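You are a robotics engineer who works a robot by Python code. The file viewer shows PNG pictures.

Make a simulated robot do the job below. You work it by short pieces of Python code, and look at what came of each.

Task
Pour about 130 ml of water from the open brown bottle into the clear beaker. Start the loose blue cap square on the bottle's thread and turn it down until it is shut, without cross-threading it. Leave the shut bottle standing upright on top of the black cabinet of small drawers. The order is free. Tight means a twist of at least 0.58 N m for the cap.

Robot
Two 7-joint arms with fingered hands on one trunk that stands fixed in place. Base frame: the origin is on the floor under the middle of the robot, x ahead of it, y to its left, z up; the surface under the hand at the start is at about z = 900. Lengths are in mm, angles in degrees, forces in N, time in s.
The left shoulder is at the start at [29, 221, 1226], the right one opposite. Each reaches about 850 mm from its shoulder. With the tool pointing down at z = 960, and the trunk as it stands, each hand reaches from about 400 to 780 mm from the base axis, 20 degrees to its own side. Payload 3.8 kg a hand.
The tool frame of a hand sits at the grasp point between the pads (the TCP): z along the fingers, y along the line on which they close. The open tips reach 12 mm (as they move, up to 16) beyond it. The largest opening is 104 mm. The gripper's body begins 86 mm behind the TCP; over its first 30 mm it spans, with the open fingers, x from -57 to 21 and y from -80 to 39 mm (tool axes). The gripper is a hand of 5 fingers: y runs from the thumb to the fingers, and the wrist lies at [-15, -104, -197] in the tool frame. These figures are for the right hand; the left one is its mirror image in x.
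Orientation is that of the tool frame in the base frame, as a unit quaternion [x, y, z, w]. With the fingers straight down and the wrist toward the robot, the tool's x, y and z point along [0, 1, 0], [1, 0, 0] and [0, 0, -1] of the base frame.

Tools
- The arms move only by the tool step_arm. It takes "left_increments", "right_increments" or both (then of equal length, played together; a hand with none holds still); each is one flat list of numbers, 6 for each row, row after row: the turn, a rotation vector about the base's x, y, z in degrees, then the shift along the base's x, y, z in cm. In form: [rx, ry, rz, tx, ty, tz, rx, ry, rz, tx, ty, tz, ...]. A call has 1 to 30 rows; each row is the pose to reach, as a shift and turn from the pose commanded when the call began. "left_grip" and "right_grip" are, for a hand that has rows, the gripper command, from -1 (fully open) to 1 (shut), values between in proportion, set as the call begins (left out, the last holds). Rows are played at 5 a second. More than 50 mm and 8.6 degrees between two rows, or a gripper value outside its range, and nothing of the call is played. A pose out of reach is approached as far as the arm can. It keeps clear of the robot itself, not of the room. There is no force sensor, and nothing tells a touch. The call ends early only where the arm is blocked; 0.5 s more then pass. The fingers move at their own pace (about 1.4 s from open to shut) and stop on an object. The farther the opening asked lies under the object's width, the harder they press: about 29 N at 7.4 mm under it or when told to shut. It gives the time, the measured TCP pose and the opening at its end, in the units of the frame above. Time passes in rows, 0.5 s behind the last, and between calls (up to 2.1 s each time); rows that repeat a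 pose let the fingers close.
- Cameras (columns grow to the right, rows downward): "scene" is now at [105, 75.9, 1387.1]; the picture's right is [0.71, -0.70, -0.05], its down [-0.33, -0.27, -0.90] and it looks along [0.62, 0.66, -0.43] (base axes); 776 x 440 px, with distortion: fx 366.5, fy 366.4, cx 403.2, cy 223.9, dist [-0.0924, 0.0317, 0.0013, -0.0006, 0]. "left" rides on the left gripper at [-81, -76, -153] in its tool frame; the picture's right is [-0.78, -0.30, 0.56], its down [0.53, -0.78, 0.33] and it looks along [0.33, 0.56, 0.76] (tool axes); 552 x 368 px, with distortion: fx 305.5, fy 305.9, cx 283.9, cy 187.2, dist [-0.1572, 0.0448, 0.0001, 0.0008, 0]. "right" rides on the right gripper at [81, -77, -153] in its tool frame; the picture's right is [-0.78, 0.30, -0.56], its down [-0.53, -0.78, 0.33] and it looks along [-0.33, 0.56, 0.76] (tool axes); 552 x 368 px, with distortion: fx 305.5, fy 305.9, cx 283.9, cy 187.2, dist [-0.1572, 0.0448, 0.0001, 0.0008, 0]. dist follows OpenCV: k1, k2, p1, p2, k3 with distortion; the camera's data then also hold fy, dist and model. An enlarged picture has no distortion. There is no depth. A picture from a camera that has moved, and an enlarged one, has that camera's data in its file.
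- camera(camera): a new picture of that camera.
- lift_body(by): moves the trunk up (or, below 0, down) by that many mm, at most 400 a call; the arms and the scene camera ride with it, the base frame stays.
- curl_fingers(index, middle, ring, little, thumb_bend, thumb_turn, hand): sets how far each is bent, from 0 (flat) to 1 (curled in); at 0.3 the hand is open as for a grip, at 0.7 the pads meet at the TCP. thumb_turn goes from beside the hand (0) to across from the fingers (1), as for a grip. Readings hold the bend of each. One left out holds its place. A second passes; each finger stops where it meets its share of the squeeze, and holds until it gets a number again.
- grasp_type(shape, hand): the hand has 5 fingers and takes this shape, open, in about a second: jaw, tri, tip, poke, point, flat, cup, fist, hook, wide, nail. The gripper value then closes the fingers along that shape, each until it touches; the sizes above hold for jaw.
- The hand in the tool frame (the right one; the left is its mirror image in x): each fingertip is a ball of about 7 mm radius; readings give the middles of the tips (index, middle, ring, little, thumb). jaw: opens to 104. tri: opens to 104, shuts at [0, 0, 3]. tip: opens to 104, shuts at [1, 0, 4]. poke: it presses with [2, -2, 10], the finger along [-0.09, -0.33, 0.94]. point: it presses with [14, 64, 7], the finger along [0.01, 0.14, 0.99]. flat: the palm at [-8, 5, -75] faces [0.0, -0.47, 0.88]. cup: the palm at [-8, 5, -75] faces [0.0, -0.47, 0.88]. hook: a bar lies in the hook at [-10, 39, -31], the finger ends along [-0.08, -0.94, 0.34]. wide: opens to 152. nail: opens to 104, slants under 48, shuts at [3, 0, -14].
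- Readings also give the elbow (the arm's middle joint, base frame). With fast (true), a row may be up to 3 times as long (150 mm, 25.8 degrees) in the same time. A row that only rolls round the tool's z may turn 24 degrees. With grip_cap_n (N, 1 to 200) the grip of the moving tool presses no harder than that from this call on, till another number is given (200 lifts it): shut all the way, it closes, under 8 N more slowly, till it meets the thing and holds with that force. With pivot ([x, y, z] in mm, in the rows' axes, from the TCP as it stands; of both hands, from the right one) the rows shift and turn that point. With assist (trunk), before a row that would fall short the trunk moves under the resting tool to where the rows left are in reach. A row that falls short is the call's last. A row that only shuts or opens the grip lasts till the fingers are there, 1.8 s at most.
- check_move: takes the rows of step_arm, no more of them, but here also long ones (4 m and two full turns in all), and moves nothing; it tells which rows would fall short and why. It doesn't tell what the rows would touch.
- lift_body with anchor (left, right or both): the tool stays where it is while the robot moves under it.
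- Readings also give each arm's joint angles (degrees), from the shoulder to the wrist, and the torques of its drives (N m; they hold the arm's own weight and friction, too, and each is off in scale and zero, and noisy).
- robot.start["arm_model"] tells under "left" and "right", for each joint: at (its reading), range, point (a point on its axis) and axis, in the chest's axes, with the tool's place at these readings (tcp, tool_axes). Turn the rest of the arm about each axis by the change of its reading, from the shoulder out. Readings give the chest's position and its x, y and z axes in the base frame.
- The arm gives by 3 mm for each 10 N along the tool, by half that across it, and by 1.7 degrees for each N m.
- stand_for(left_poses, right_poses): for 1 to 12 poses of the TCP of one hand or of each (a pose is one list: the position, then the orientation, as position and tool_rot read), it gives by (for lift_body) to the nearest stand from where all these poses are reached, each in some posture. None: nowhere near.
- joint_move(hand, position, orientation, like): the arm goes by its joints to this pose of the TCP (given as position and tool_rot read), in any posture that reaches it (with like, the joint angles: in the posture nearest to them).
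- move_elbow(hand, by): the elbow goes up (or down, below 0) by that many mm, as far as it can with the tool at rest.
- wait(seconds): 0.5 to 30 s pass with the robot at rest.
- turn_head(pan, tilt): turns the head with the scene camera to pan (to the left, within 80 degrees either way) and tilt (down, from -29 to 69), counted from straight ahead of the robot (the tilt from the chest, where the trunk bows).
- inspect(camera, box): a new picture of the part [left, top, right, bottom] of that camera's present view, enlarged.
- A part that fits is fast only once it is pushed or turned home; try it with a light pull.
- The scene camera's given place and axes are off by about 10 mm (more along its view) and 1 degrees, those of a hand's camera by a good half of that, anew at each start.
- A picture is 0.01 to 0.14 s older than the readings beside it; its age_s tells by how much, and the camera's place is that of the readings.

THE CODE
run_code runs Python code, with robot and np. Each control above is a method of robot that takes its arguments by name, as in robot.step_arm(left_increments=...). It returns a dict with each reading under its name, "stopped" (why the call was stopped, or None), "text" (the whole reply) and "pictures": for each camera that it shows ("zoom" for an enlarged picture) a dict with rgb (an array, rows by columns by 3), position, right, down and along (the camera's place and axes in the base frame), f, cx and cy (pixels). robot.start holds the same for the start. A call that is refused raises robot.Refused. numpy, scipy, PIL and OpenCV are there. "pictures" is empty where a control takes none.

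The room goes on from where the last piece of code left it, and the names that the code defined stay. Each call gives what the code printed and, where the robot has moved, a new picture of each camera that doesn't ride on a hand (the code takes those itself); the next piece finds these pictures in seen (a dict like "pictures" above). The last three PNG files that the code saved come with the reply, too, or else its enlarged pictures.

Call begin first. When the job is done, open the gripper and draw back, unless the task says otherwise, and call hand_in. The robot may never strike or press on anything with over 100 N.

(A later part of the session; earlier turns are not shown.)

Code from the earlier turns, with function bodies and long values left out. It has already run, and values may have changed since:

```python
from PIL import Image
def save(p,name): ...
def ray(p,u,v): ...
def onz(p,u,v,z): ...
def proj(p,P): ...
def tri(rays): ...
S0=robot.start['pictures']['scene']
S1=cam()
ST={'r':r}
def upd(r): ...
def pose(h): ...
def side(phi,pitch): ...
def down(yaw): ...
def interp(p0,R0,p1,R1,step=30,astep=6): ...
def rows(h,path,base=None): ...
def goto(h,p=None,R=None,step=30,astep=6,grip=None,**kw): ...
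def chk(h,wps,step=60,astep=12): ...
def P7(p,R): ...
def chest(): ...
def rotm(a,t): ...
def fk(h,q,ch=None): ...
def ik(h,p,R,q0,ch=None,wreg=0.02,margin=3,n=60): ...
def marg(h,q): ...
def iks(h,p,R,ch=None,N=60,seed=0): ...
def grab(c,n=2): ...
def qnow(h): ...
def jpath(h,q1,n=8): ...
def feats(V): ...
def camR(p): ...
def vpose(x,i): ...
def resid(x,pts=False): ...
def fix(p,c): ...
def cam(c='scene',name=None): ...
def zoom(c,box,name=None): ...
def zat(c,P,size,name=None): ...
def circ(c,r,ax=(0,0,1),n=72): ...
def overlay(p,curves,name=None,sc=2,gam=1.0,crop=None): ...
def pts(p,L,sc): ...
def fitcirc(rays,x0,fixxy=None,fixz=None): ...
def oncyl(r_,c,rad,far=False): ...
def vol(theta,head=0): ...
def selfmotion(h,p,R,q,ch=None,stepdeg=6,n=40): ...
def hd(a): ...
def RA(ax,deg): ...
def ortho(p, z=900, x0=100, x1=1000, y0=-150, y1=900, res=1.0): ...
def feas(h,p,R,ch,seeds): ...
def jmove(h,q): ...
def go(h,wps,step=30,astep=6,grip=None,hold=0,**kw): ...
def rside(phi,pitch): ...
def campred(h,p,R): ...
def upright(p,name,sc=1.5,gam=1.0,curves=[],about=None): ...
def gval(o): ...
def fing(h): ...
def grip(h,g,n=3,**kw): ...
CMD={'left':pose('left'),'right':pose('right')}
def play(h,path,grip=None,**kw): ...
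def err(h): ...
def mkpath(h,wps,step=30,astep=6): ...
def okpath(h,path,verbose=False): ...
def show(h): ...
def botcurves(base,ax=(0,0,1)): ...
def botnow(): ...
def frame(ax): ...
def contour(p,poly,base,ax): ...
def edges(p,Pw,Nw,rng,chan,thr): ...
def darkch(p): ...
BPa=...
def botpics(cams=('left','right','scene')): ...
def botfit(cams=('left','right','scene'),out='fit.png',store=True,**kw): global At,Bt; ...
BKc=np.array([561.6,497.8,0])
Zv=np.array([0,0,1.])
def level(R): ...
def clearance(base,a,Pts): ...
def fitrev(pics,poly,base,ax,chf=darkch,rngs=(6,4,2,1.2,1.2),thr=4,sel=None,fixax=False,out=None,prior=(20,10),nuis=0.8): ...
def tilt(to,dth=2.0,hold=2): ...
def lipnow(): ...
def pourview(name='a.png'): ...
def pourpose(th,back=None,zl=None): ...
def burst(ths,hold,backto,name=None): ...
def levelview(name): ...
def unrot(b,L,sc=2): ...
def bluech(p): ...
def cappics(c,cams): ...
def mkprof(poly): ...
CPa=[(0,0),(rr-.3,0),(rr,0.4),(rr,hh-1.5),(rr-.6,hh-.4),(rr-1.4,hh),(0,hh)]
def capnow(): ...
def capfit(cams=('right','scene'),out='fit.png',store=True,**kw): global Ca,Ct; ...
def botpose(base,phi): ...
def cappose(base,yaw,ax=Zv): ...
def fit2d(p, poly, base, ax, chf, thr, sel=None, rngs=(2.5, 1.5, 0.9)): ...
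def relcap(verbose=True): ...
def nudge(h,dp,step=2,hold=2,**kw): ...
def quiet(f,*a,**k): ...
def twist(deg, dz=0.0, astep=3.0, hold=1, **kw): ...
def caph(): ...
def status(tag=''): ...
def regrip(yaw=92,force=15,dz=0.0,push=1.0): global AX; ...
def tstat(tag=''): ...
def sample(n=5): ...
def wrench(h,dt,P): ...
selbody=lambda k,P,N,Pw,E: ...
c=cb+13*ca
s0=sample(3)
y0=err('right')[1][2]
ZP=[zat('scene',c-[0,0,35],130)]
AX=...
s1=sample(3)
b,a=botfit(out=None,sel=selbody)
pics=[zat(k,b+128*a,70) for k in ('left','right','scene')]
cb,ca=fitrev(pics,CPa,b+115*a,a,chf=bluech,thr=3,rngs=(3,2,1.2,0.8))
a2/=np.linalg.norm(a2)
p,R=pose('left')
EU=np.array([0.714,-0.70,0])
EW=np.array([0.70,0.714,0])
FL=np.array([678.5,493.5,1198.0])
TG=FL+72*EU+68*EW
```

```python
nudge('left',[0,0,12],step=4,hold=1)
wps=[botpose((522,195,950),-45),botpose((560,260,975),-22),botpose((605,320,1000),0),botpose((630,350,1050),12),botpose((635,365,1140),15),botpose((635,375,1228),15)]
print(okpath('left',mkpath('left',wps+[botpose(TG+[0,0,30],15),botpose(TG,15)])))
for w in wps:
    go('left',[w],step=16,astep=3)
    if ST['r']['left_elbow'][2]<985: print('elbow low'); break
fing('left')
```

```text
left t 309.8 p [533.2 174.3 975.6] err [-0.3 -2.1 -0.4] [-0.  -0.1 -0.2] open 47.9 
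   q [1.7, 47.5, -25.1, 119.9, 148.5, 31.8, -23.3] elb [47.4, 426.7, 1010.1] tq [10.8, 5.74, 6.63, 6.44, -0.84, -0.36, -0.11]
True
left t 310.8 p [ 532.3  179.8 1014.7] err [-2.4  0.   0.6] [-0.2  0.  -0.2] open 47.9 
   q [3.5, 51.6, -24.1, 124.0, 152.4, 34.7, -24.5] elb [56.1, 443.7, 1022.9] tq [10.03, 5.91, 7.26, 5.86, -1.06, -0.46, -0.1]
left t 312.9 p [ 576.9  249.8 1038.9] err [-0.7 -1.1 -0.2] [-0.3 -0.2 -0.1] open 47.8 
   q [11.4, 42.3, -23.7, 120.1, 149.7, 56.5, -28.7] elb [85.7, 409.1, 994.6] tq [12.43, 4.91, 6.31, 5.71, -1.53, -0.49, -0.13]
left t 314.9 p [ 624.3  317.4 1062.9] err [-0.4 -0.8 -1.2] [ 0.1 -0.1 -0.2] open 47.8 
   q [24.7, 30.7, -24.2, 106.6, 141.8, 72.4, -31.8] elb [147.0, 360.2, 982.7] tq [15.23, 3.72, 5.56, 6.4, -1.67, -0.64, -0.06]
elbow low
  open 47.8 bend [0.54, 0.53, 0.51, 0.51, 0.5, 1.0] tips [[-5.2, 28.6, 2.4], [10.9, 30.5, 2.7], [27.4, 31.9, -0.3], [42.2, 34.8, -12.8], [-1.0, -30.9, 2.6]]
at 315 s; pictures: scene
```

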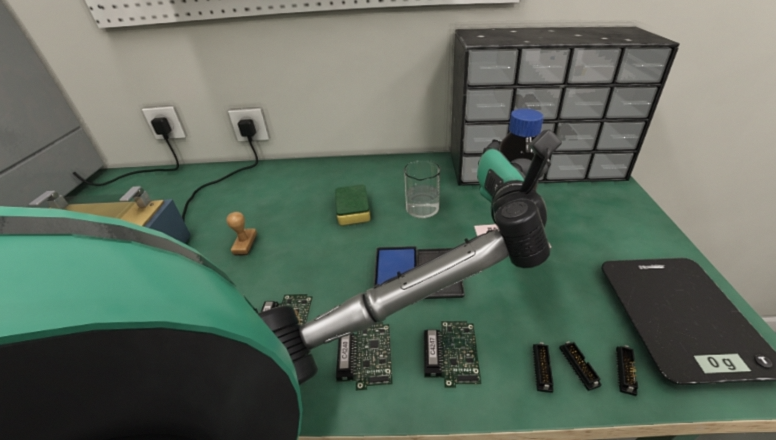

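```python
upd(robot.move_elbow(hand='left',by=30)); show('left')
for w in wps[3:]:
    go('left',[w],step=16,astep=3)
    if ST['r']['left_elbow'][2]<990: print('elbow low'); break
fing('left')
```

```text
left t 315.9 p [ 624.4  316.3 1063.3] err [-0.3 -1.9 -0.8] [ 0.1 -0.1 -0.2] open 47.9 
   q [28.8, 37.2, -31.5, 106.3, 145.8, 76.1, -25.8] elb [153.4, 385.2, 1011.3] tq [14.97, 4.17, 6.74, 5.39, -1.82, -0.57, -0.09]
left t 317.3 p [ 650.5  352.3 1113.5] err [ 0.8 -0.  -0.6] [-0.   0.1 -0.2] open 47.9 
   q [40.4, 30.9, -30.9, 96.7, 144.0, 85.0, -30.9] elb [205.0, 355.3, 1023.4] tq [17.22, 4.11, 5.82, 5.53, -1.72, -0.58, -0.11]
left t 319.0 p [ 653.7  368.3 1203.5] err [-0.8 -0.  -0.6] [-0.2  0.2 -0.1] open 47.8 
   q [49.3, 27.5, -25.7, 96.0, 145.1, 88.6, -42.8] elb [234.6, 346.5, 1051.4] tq [19.34, 2.67, 4.84, 4.94, -1.64, -0.95, -0.05]
left t 320.6 p [ 654.4  378.3 1291.3] err [-0.1 -0.  -0.8] [-0.2  0.2 -0.1] open 47.9 
   q [59.1, 23.8, -20.8, 93.6, 146.0, 89.4, -54.5] elb [267.7, 328.3, 1084.5] tq [19.38, 2.28, 3.94, 4.91, -1.37, -1.34, -0.01]
  open 47.9 bend [0.54, 0.53, 0.51, 0.5, 0.5, 1.0] tips [[-5.2, 28.6, 2.4], [10.9, 30.5, 2.7], [27.9, 32.4, 0.1], [41.7, 36.2, -14.1], [-1.1, -30.8, 1.5]]
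at 321 s; pictures: scene
```

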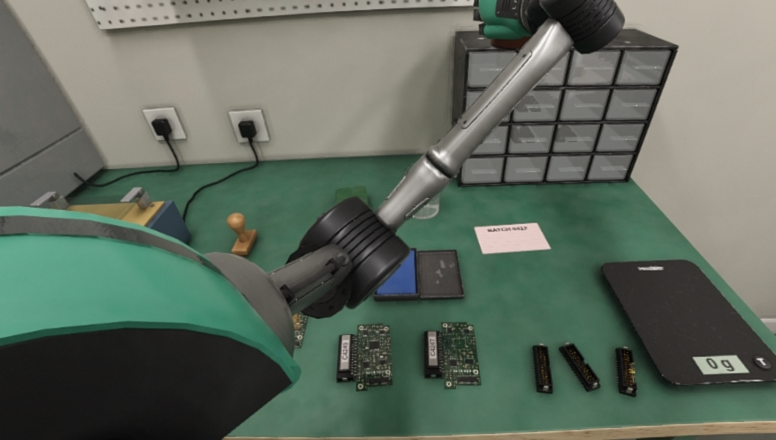

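```python
upd(robot.turn_head(pan=36,tilt=10))
pO,RO=np.array([610,90,1220.]),rside(85,8)
c=campred('right',pO,RO); print(c['position'],proj(c,[TG,TG+[0,0,140],[635,375,1230],[635,375,1370]]).round())
go('right',[((540,-20,1200),rside(85,45)),(pO,RO)],step=30,astep=6,hold=2)
cam('right','a.png')
b,a=botfit(out='fit.png',sel=selbody,store=False)
pics=[zat(k,b+128*a,70) for k in ('left','right','scene')]
cb,ca=fitrev(pics,CPa,b+115*a,a,chf=bluech,thr=3,rngs=(3,2,1.2,0.8)); print('cap along axis',(cb-b)@a,'lateral',cb-b-((cb-b)@a)*a,'cap tilt',np.degrees(ca)[:2],'predicted',botnow())
```

```text
[ 523.03  -50.58 1323.99] [[169. 217.]
 [104. 174.]
 [138. 268.]
 [ 39. 211.]]
right t 326.6 p [ 610.5   91.1 1220.1] err [0.5 1.1 0.1] [-0.3  0.4  0.3] open 72.2 
   q [77.6, 30.6, -66.0, 91.7, 55.4, -23.6, 105.0] elb [288.6, -344.7, 1154.6] tq [16.57, 0.44, 8.28, 2.12, -0.12, 1.14, -0.1]
  fit n=230 inl=152 med=0.23 sd [0.57 0.61 0.51 0.41 0.18] off [[0.3, -0.4, -0.3], [0.1, 0.1, 0.4], [-0.5, 0.3, -0.1]]
  base [ 630.74  372.23 1226.93] mouth [ 634.93  375.32 1362.83] axis deg [1.76 1.3 ] tilt 2.2 | in tool [ 66.97  -3.39 -12.66] [ 3.59 -7.86]
  fit n=758 inl=714 med=0.12 sd [0.54 0.59 0.47 0.36 0.22] off [[0.0, -1.0, -0.2], [-0.9, 0.7, 0.3], [0.9, 0.3, -0.2]]
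cap along axis 115.15734012024734 lateral [ 0.18  0.66 -0.02] cap tilt [1.39 1.64] predicted (array([ 634.34,  375.23, 1226.7 ]), array([0., 0., 1.]))
at 327 s; pictures: scene, a.png, fit.png
```

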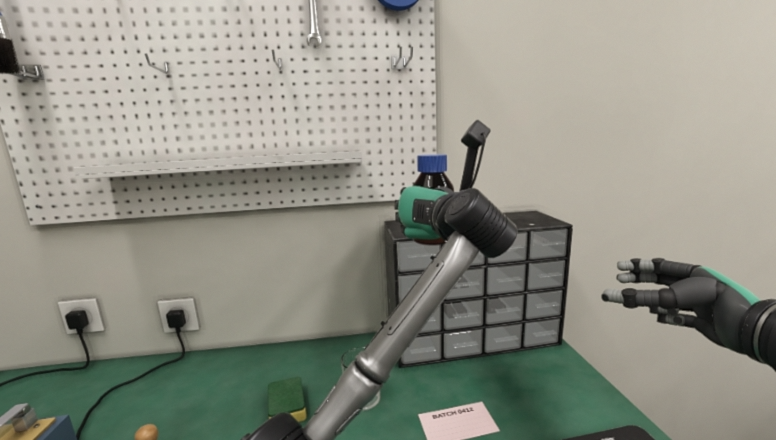

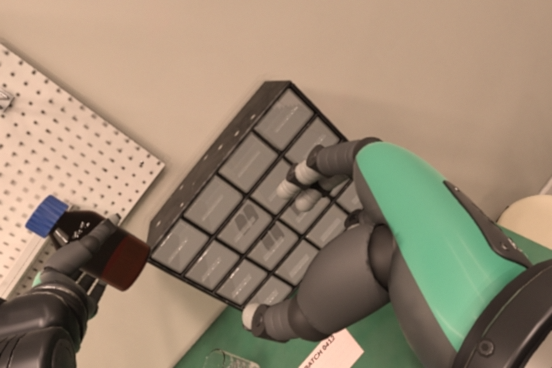

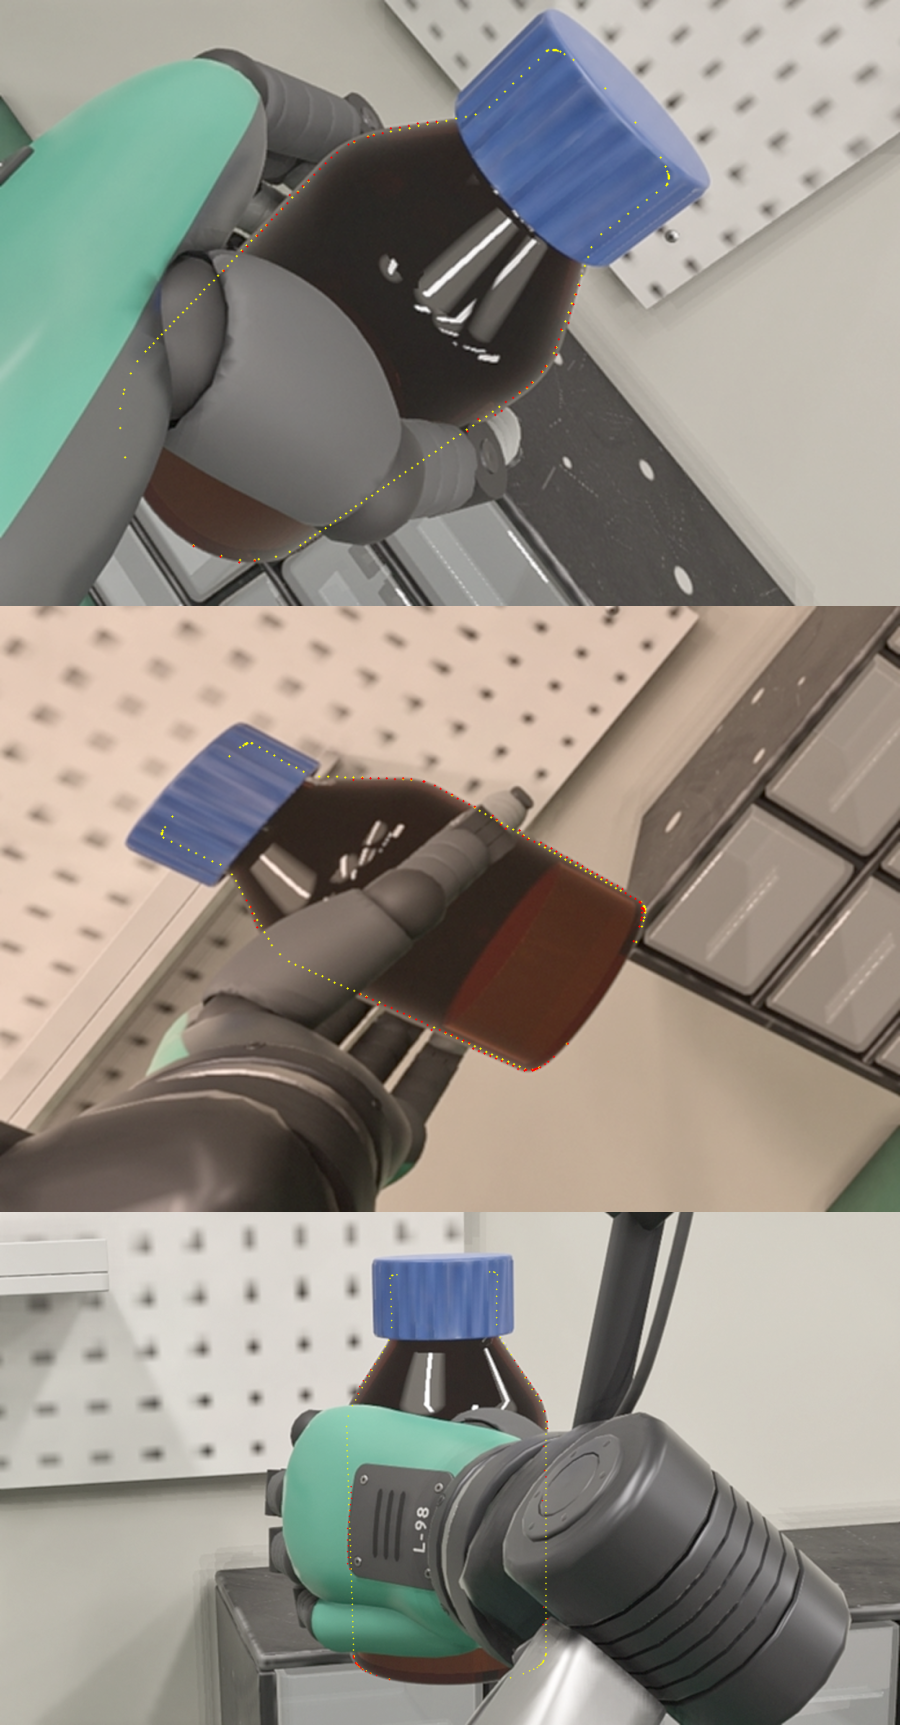

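```python
a2=(a+ca)/np.linalg.norm(a+ca); p,R=pose('left'); At=R.inv().apply(a2); Bt=R.inv().apply(b-p)
go('left',[botpose((640,380,1230),15),botpose(TG+[0,0,30],15)],step=14,astep=2,hold=1)
go('left',[botpose(TG+[0,0,10],15)],step=6,astep=2,hold=2)
b,a=botfit(out=None,sel=selbody,store=False)
pics=[zat(k,b+128*a,70) for k in ('left','right','scene')]
cb,ca=fitrev(pics,CPa,b+115*a,a,chf=bluech,thr=3,rngs=(3,2,1.2,0.8)); print('cap',cb,'tilt',np.degrees(ca)[:2],'predicted',botnow())
upright(zat('right',TG+[0,0,50],220),'a.png',about=TG,gam=0.8); cam('left','b.png'); zat('scene',TG+[0,0,50],260,'c.png');
```

```text
left t 331.0 p [ 798.3  496.3 1290.8] err [-0.6 -0.2 -1.8] [ 0.   0.1 -0.1] open 47.5 
   q [91.2, 16.3, -25.0, 21.2, 137.0, 49.6, -33.1] elb [311.9, 291.6, 1233.1] tq [25.26, 0.01, -0.02, 7.12, -1.32, -0.8, -0.02]
left t 332.2 p [ 798.4  495.9 1272. ] err [-0.5 -0.6 -0.6] [-0.1 -0.1 -0.1] open 47.5 
   q [87.3, 17.2, -24.3, 25.1, 136.8, 50.3, -32.4] elb [312.9, 295.7, 1213.5] tq [24.13, 0.89, 0.51, 7.55, -1.28, -0.71, -0.12]
  fit n=206 inl=169 med=0.18 sd [0.61 0.63 0.5  0.43 0.23] off [[-0.7, 0.4, -0.4], [0.6, -0.2, 0.4], [0.1, -0.2, -0.0]]
  base [ 776.54  491.88 1208.07] mouth [ 774.58  487.93 1344.  ] axis deg [-0.83 -1.66] tilt 1.9 | in tool [ 66.36  -2.3  -13.1 ] [ 2.28 -9.13]
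  fit n=605 inl=553 med=0.08 sd [0.62 0.65 0.47 0.37 0.23] off [[-0.3, 0.2, -0.5], [-0.1, 0.1, -0.2], [0.4, -0.3, 0.7]]
cap [ 776.25  491.25 1322.5 ] tilt [-0.11 -0.18] predicted (array([ 777.15,  490.97, 1207.34]), array([-0.,  0.,  1.]))
at 332 s; pictures: scene, a.png, b.png, c.png
```

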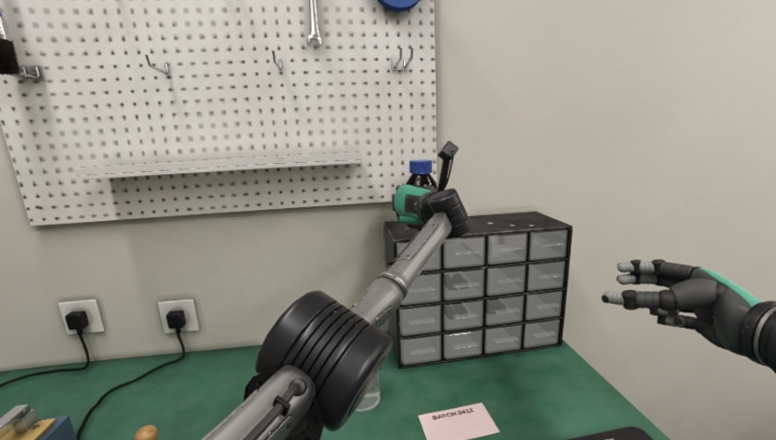

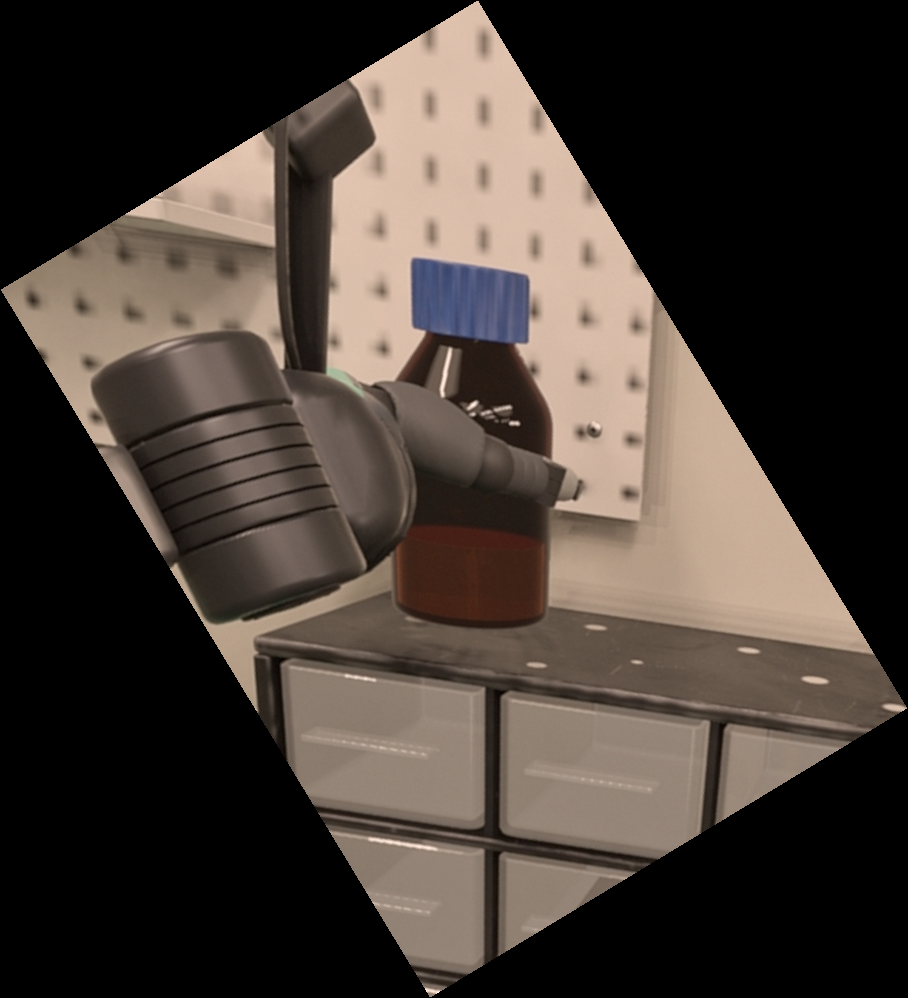

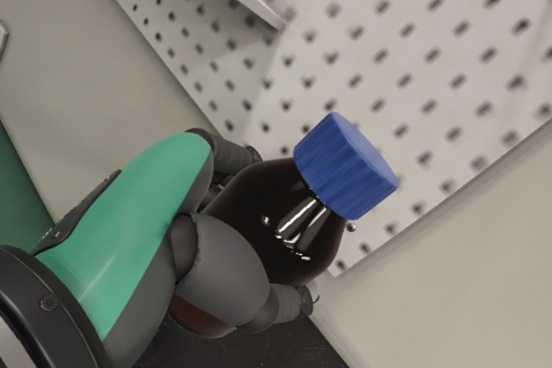

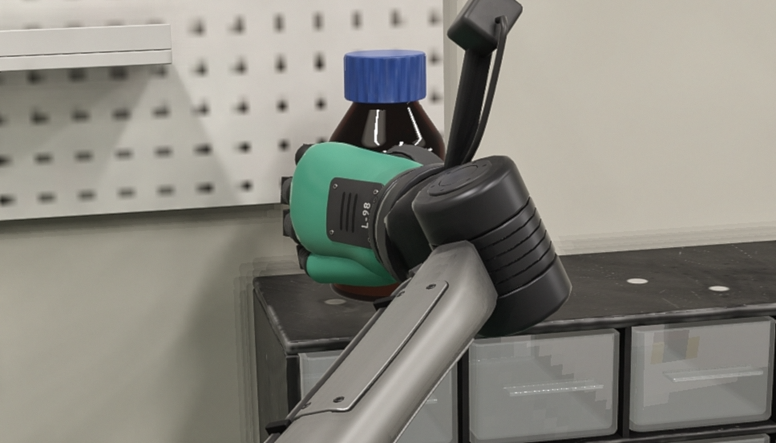

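```python
for dz in (-5,-3,-1.5,-1.5):
    nudge('left',[0,0,dz],step=2,hold=2)
pics=[zat(k,TG+[0,0,128],70) for k in ('left','right','scene')]
cb,ca=fitrev(pics,CPa,TG+[0,0,115],Zv,chf=bluech,thr=3,rngs=(3,2,1.2,0.8)); print('cap',cb,'tilt',np.degrees(ca)[:2],'predicted',botnow())
upright(zat('right',TG+[0,0,30],130),'a.png',about=TG,gam=0.8);
```

```text
left t 333.3 p [ 799.3  495.1 1267.6] err [ 0.4 -1.4 -0. ] [-0.1 -0.1 -0.1] open 47.5 
   q [86.8, 17.2, -24.3, 25.2, 136.5, 50.2, -31.9] elb [314.1, 297.0, 1211.1] tq [24.63, 0.67, 0.62, 7.08, -1.29, -0.7, -0.11]
left t 334.2 p [ 796.5  496.4 1265.1] err [-2.4 -0.1  0.5] [-0.1 -0.1 -0.1] open 47.4 
   q [86.3, 17.3, -24.2, 25.7, 136.5, 50.3, -31.9] elb [314.1, 294.9, 1208.3] tq [23.49, -0.28, 0.73, 6.69, -1.01, -0.61, -0.18]
left t 335.1 p [ 797.6  495.5 1264. ] err [-1.3 -1.   0.9] [-0.  -0.  -0.2] open 47.4 
   q [86.1, 17.4, -24.1, 26.1, 136.6, 50.3, -32.1] elb [313.5, 297.1, 1203.6] tq [21.08, 0.2, 0.91, 5.41, -0.69, -0.25, -0.22]
left t 335.9 p [ 797.2  495.8 1263.6] err [-1.7 -0.7  2. ] [-0.1 -0.2 -0.1] open 47.4 
   q [86.1, 17.3, -24.0, 25.8, 136.5, 50.2, -32.0] elb [314.2, 294.5, 1210.3] tq [20.03, -0.8, 0.44, 4.42, -0.6, -0.25, -0.23]
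  fit n=583 inl=560 med=0.10 sd [0.6  0.64 0.47 0.47 0.26] off [[-0.5, -0.1, 0.1], [0.1, 0.3, -0.0], [0.4, -0.2, -0.1]]
cap [ 777.56  492.28 1314.55] tilt [-0.21 -0.09] predicted (array([ 776.05,  490.88, 1198.9 ]), array([-0.,  0.,  1.]))
at 336 s; pictures: scene, a.png
```

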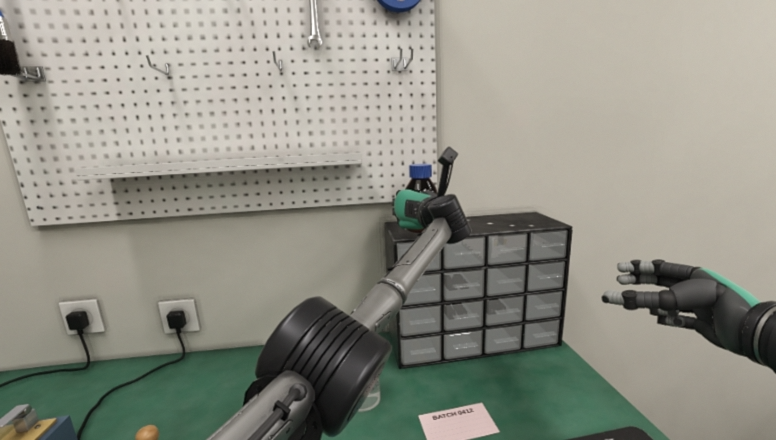

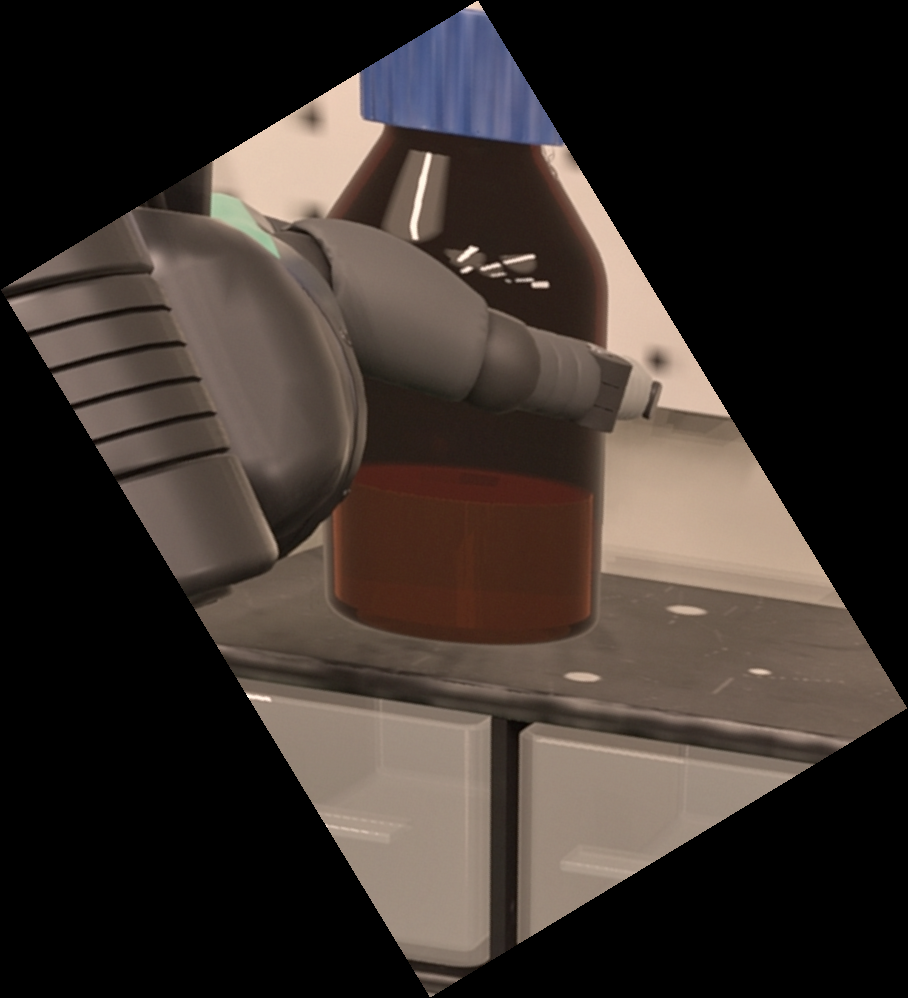

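```python
nudge('left',[0,0,0.8],hold=1)
grip('left',gval(70),n=4); grip('left',-1.0,n=5)
upright(zat('right',TG+[0,0,60],170),'a.png',about=TG,gam=0.8); cam('left','b.png')
p,R=pose('left'); print('bottle in tool',R.inv().apply(TG+[0,0,66]-p))
go('left',[(CMD['left'][0]-30*hd(15)+[0,0,8],None)],step=6)
go('left',[(CMD['left'][0]-90*hd(15)+[0,0,15],None)],step=12,hold=2)
cam('left','c.png');
```

```text
left t 336.4 p [ 797.5  495.8 1263.6] err [-1.4 -0.7  1.2] [-0.1 -0.1 -0.1] open 47.4 
   q [86.2, 17.3, -24.0, 25.7, 136.5, 50.3, -32.1] elb [311.4, 296.3, 1205.5] tq [19.9, 0.01, 0.83, 5.32, -0.66, -0.37, -0.23]
  open 70.3 bend [0.43, 0.43, 0.44, 0.43, 0.43, 0.99] tips [[-6.0, 43.1, 4.1], [11.5, 41.9, 4.2], [27.7, 41.9, -0.1], [42.9, 43.7, -13.8], [-0.4, -42.3, 2.8]]
  open 98.5 bend [0.3, 0.3, 0.3, 0.31, 0.34, 0.98] tips [[-6.1, 57.5, 2.7], [10.6, 59.0, 4.2], [28.1, 59.1, -0.8], [43.2, 57.3, -19.6], [-0.5, -59.6, 2.2]]
bottle in tool [  0.64   1.4  -21.84]
left t 346.7 p [ 769.   489.6 1269.9] err [-0.9  0.9 -0.5] [-0.1 -0.  -0.1] open 98.5 
   q [75.6, 22.9, -22.6, 49.1, 144.0, 59.7, -40.8] elb [300.8, 325.9, 1156.1] tq [20.56, 1.68, 2.23, 5.13, -0.91, -0.58, -0.17]
left t 348.9 p [ 681.6  464.4 1283.4] err [-1.4 -1.  -2. ] [-0.1 -0.  -0.1] open 98.5 
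   q [58.4, 27.3, -13.4, 84.0, 147.6, 74.5, -53.5] elb [260.6, 350.2, 1089.4] tq [18.43, 2.74, 2.78, 4.21, -0.85, -0.83, -0.13]
at 349 s; pictures: scene, a.png, b.png, c.png
```

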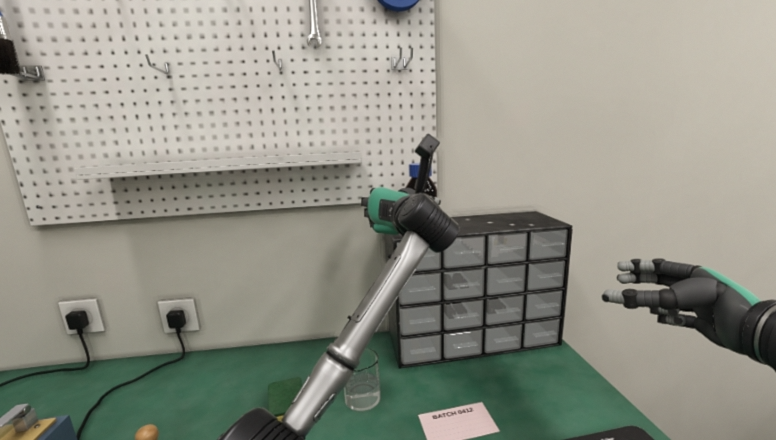

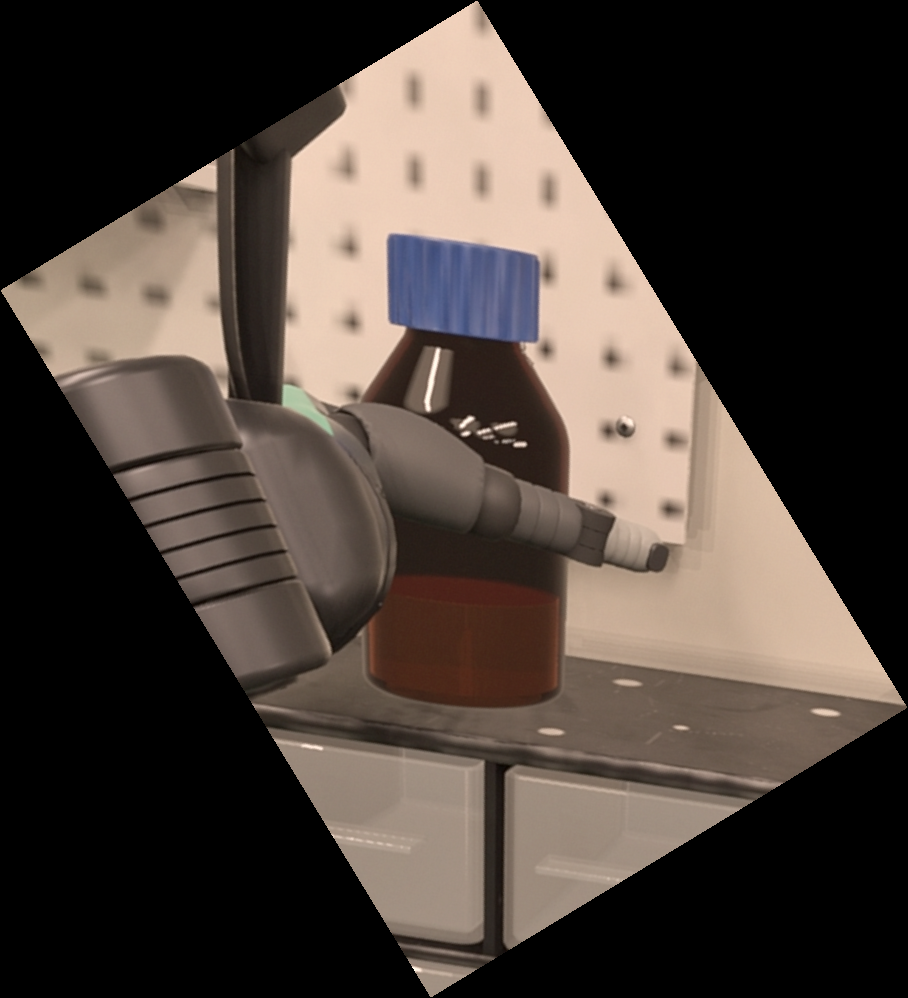

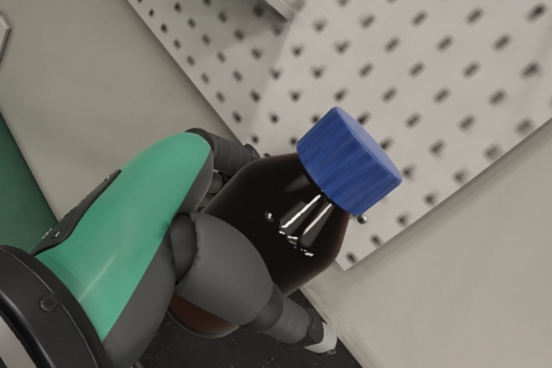

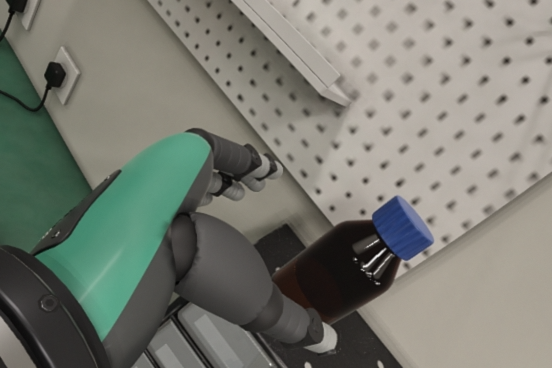

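```python
go('left',[((610,470,1285),side(20,8))],step=15,astep=3)
go('left',[((480,600,1230),side(35,8))],step=18,astep=3,hold=2)
upd(robot.turn_head(pan=45,tilt=22.5)); upd(robot.wait(seconds=3))
pics=[zat(k,TG+[0,0,70],180) for k in ('right','scene')]
b,a=fitrev(pics,BPa,TG,Zv,sel=selbody); print('bottle',b,np.degrees(a[:2]),'from left/front edge',(b-FL)@EU,(b-FL)@EW)
save(pics[1],'a.png'); zat('scene',BKc+[-30,20,930],190,'b.png')
Image.fromarray(np.vstack([S0['rgb'],cam()['rgb']]).astype(np.uint8)).save('c.png')
```

```text
left t 350.5 p [ 609.5  469.3 1284.5] err [-0.5 -0.7 -0.5] [ 0.1  0.2 -0. ] open 98.5 
   q [50.1, 28.8, -8.1, 100.5, 146.8, 86.0, -56.1] elb [239.2, 356.6, 1060.4] tq [16.46, 3.53, 2.66, 3.6, -0.82, -0.85, -0.11]
left t 353.3 p [ 479.   598.8 1229.3] err [-1.  -1.2 -0.7] [ 0.4  0.  -0.3] open 98.5 
   q [24.1, 37.9, 13.7, 113.7, 147.1, 86.5, -52.6] elb [136.1, 408.4, 1015.6] tq [11.56, 8.65, 3.26, 3.55, -0.9, -0.68, -0.16]
  fit n=253 inl=162 med=0.31 sd [0.88 0.87 0.62 0.37 0.21] off [[0.1, -0.1, 0.4], [-0.1, 0.1, -0.4]]
bottle [ 775.79  490.64 1200.34] [-0.58 -1.04] from left/front edge 71.46686458197198 66.05489288422075
at 357 s; pictures: scene, a.png, b.png, c.png
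```

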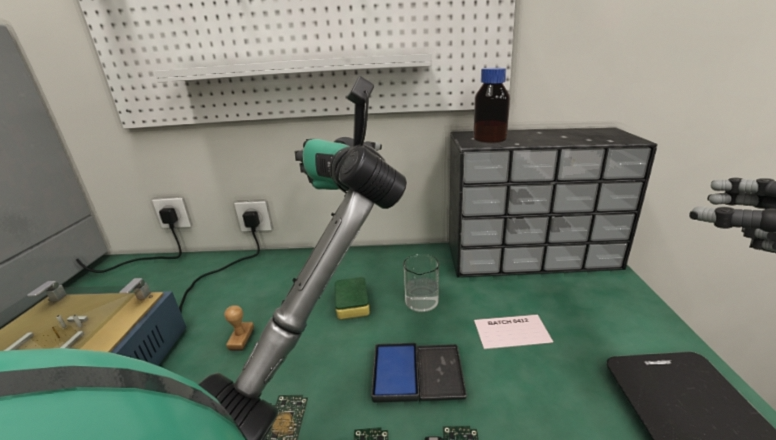

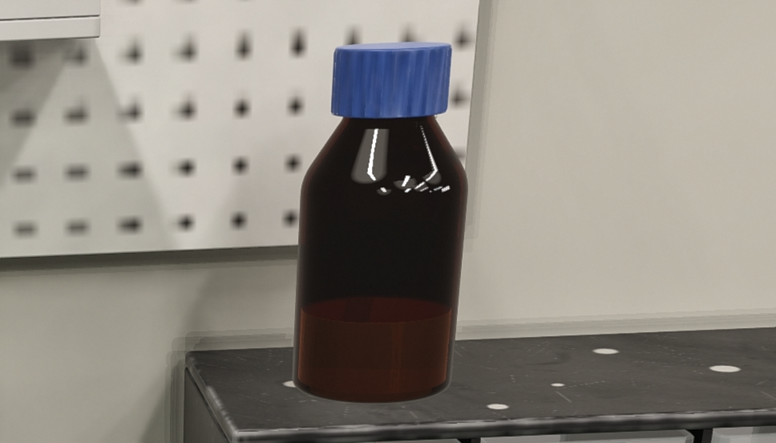

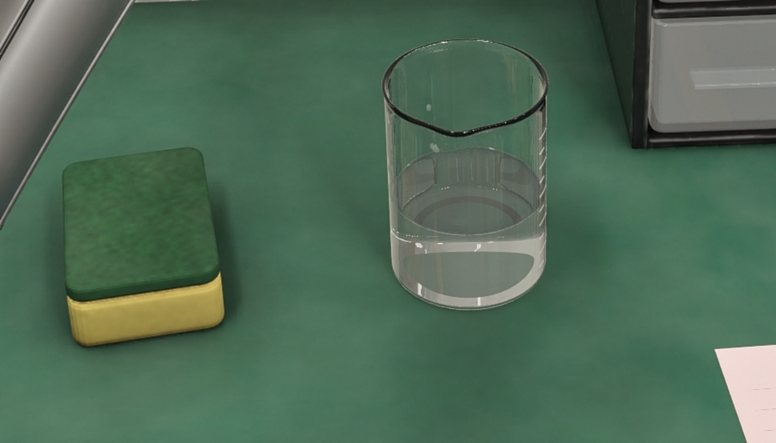

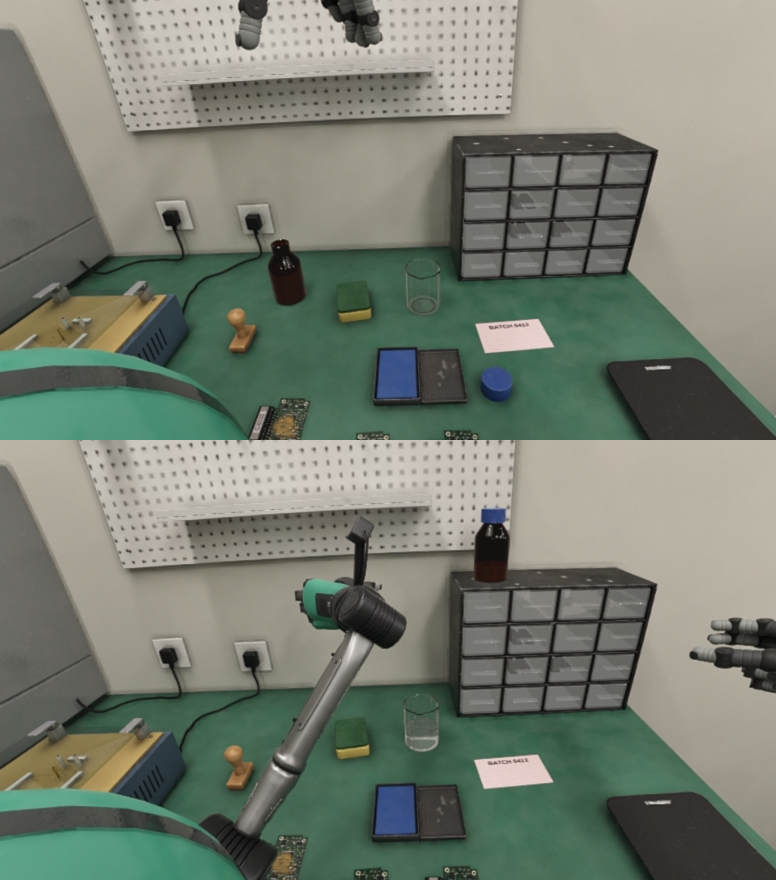

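```python
c,e=fitcirc(pts(pics[1],[(310,318),(340,321),(375,322),(410,320),(440,316),(375,296)],1),[776,491,1235,32],fixxy=b[:2]); print(c,e,'left the bottle: %.0f ml'%(np.pi*32.2**2*(74.4-(c[2]-b[2]))/1000))
grip('right',-1.0,n=4)
upd(robot.turn_head(pan=45,tilt=45))
Image.fromarray(np.vstack([S1['rgb'],cam()['rgb']]).astype(np.uint8)).save('c.png')
upd(robot.turn_head(pan=45,tilt=22.5)); show('left');show('right')
```

```text
[ 775.79  490.64 1233.87   31.74] [ 1.  -0.1 -0.4 -0.6 -0.  -0.3] left the bottle: 133 ml
  open 97.8 bend [0.3, 0.3, 0.95, 0.96, 0.34, 0.97] tips [[8.7, 58.3, 3.8], [-7.9, 58.9, 3.6], [-25.1, -6.9, -54.4], [-36.6, -8.0, -62.3], [-0.3, -59.1, 2.8]]
left t 362.2 p [ 479.1  599.1 1229.8] err [-0.9 -0.9 -0.2] [ 0.4  0.  -0.3] open 98.5 
   q [24.3, 37.9, 13.7, 113.6, 147.1, 86.5, -52.7] elb [136.6, 403.4, 1019.5] tq [11.08, 9.13, 3.41, 3.57, -0.8, -0.81, -0.18]
right t 362.2 p [ 610.9   90.4 1219.6] err [ 0.9  0.4 -0.4] [-0.3  0.4  0.3] open 97.8 
   q [77.9, 30.8, -66.7, 91.6, 55.3, -23.1, 105.5] elb [288.2, -346.8, 1155.8] tq [16.08, 0.01, 8.28, 1.81, -0.17, 1.13, -0.07]
at 362 s; pictures: scene, c.png
```

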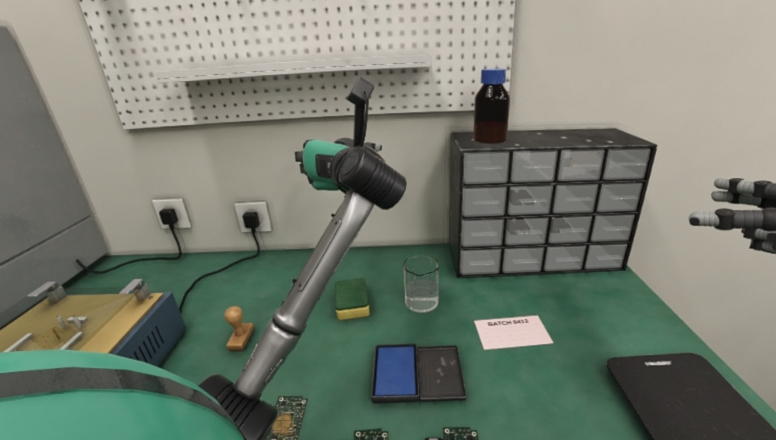

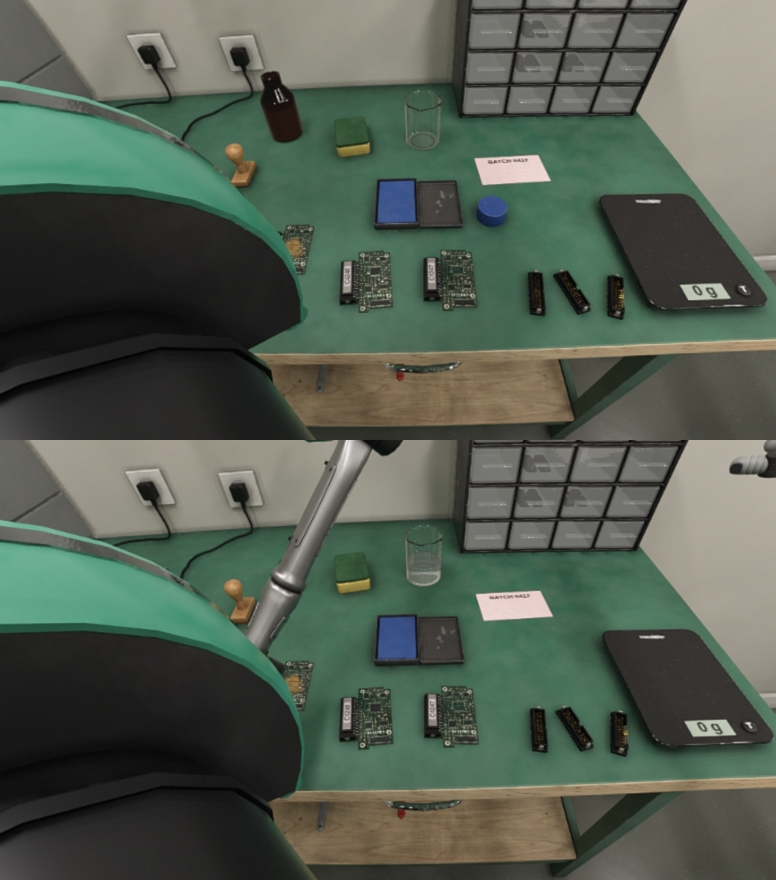

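Request:
hand_in()

```text
Handed in.
```

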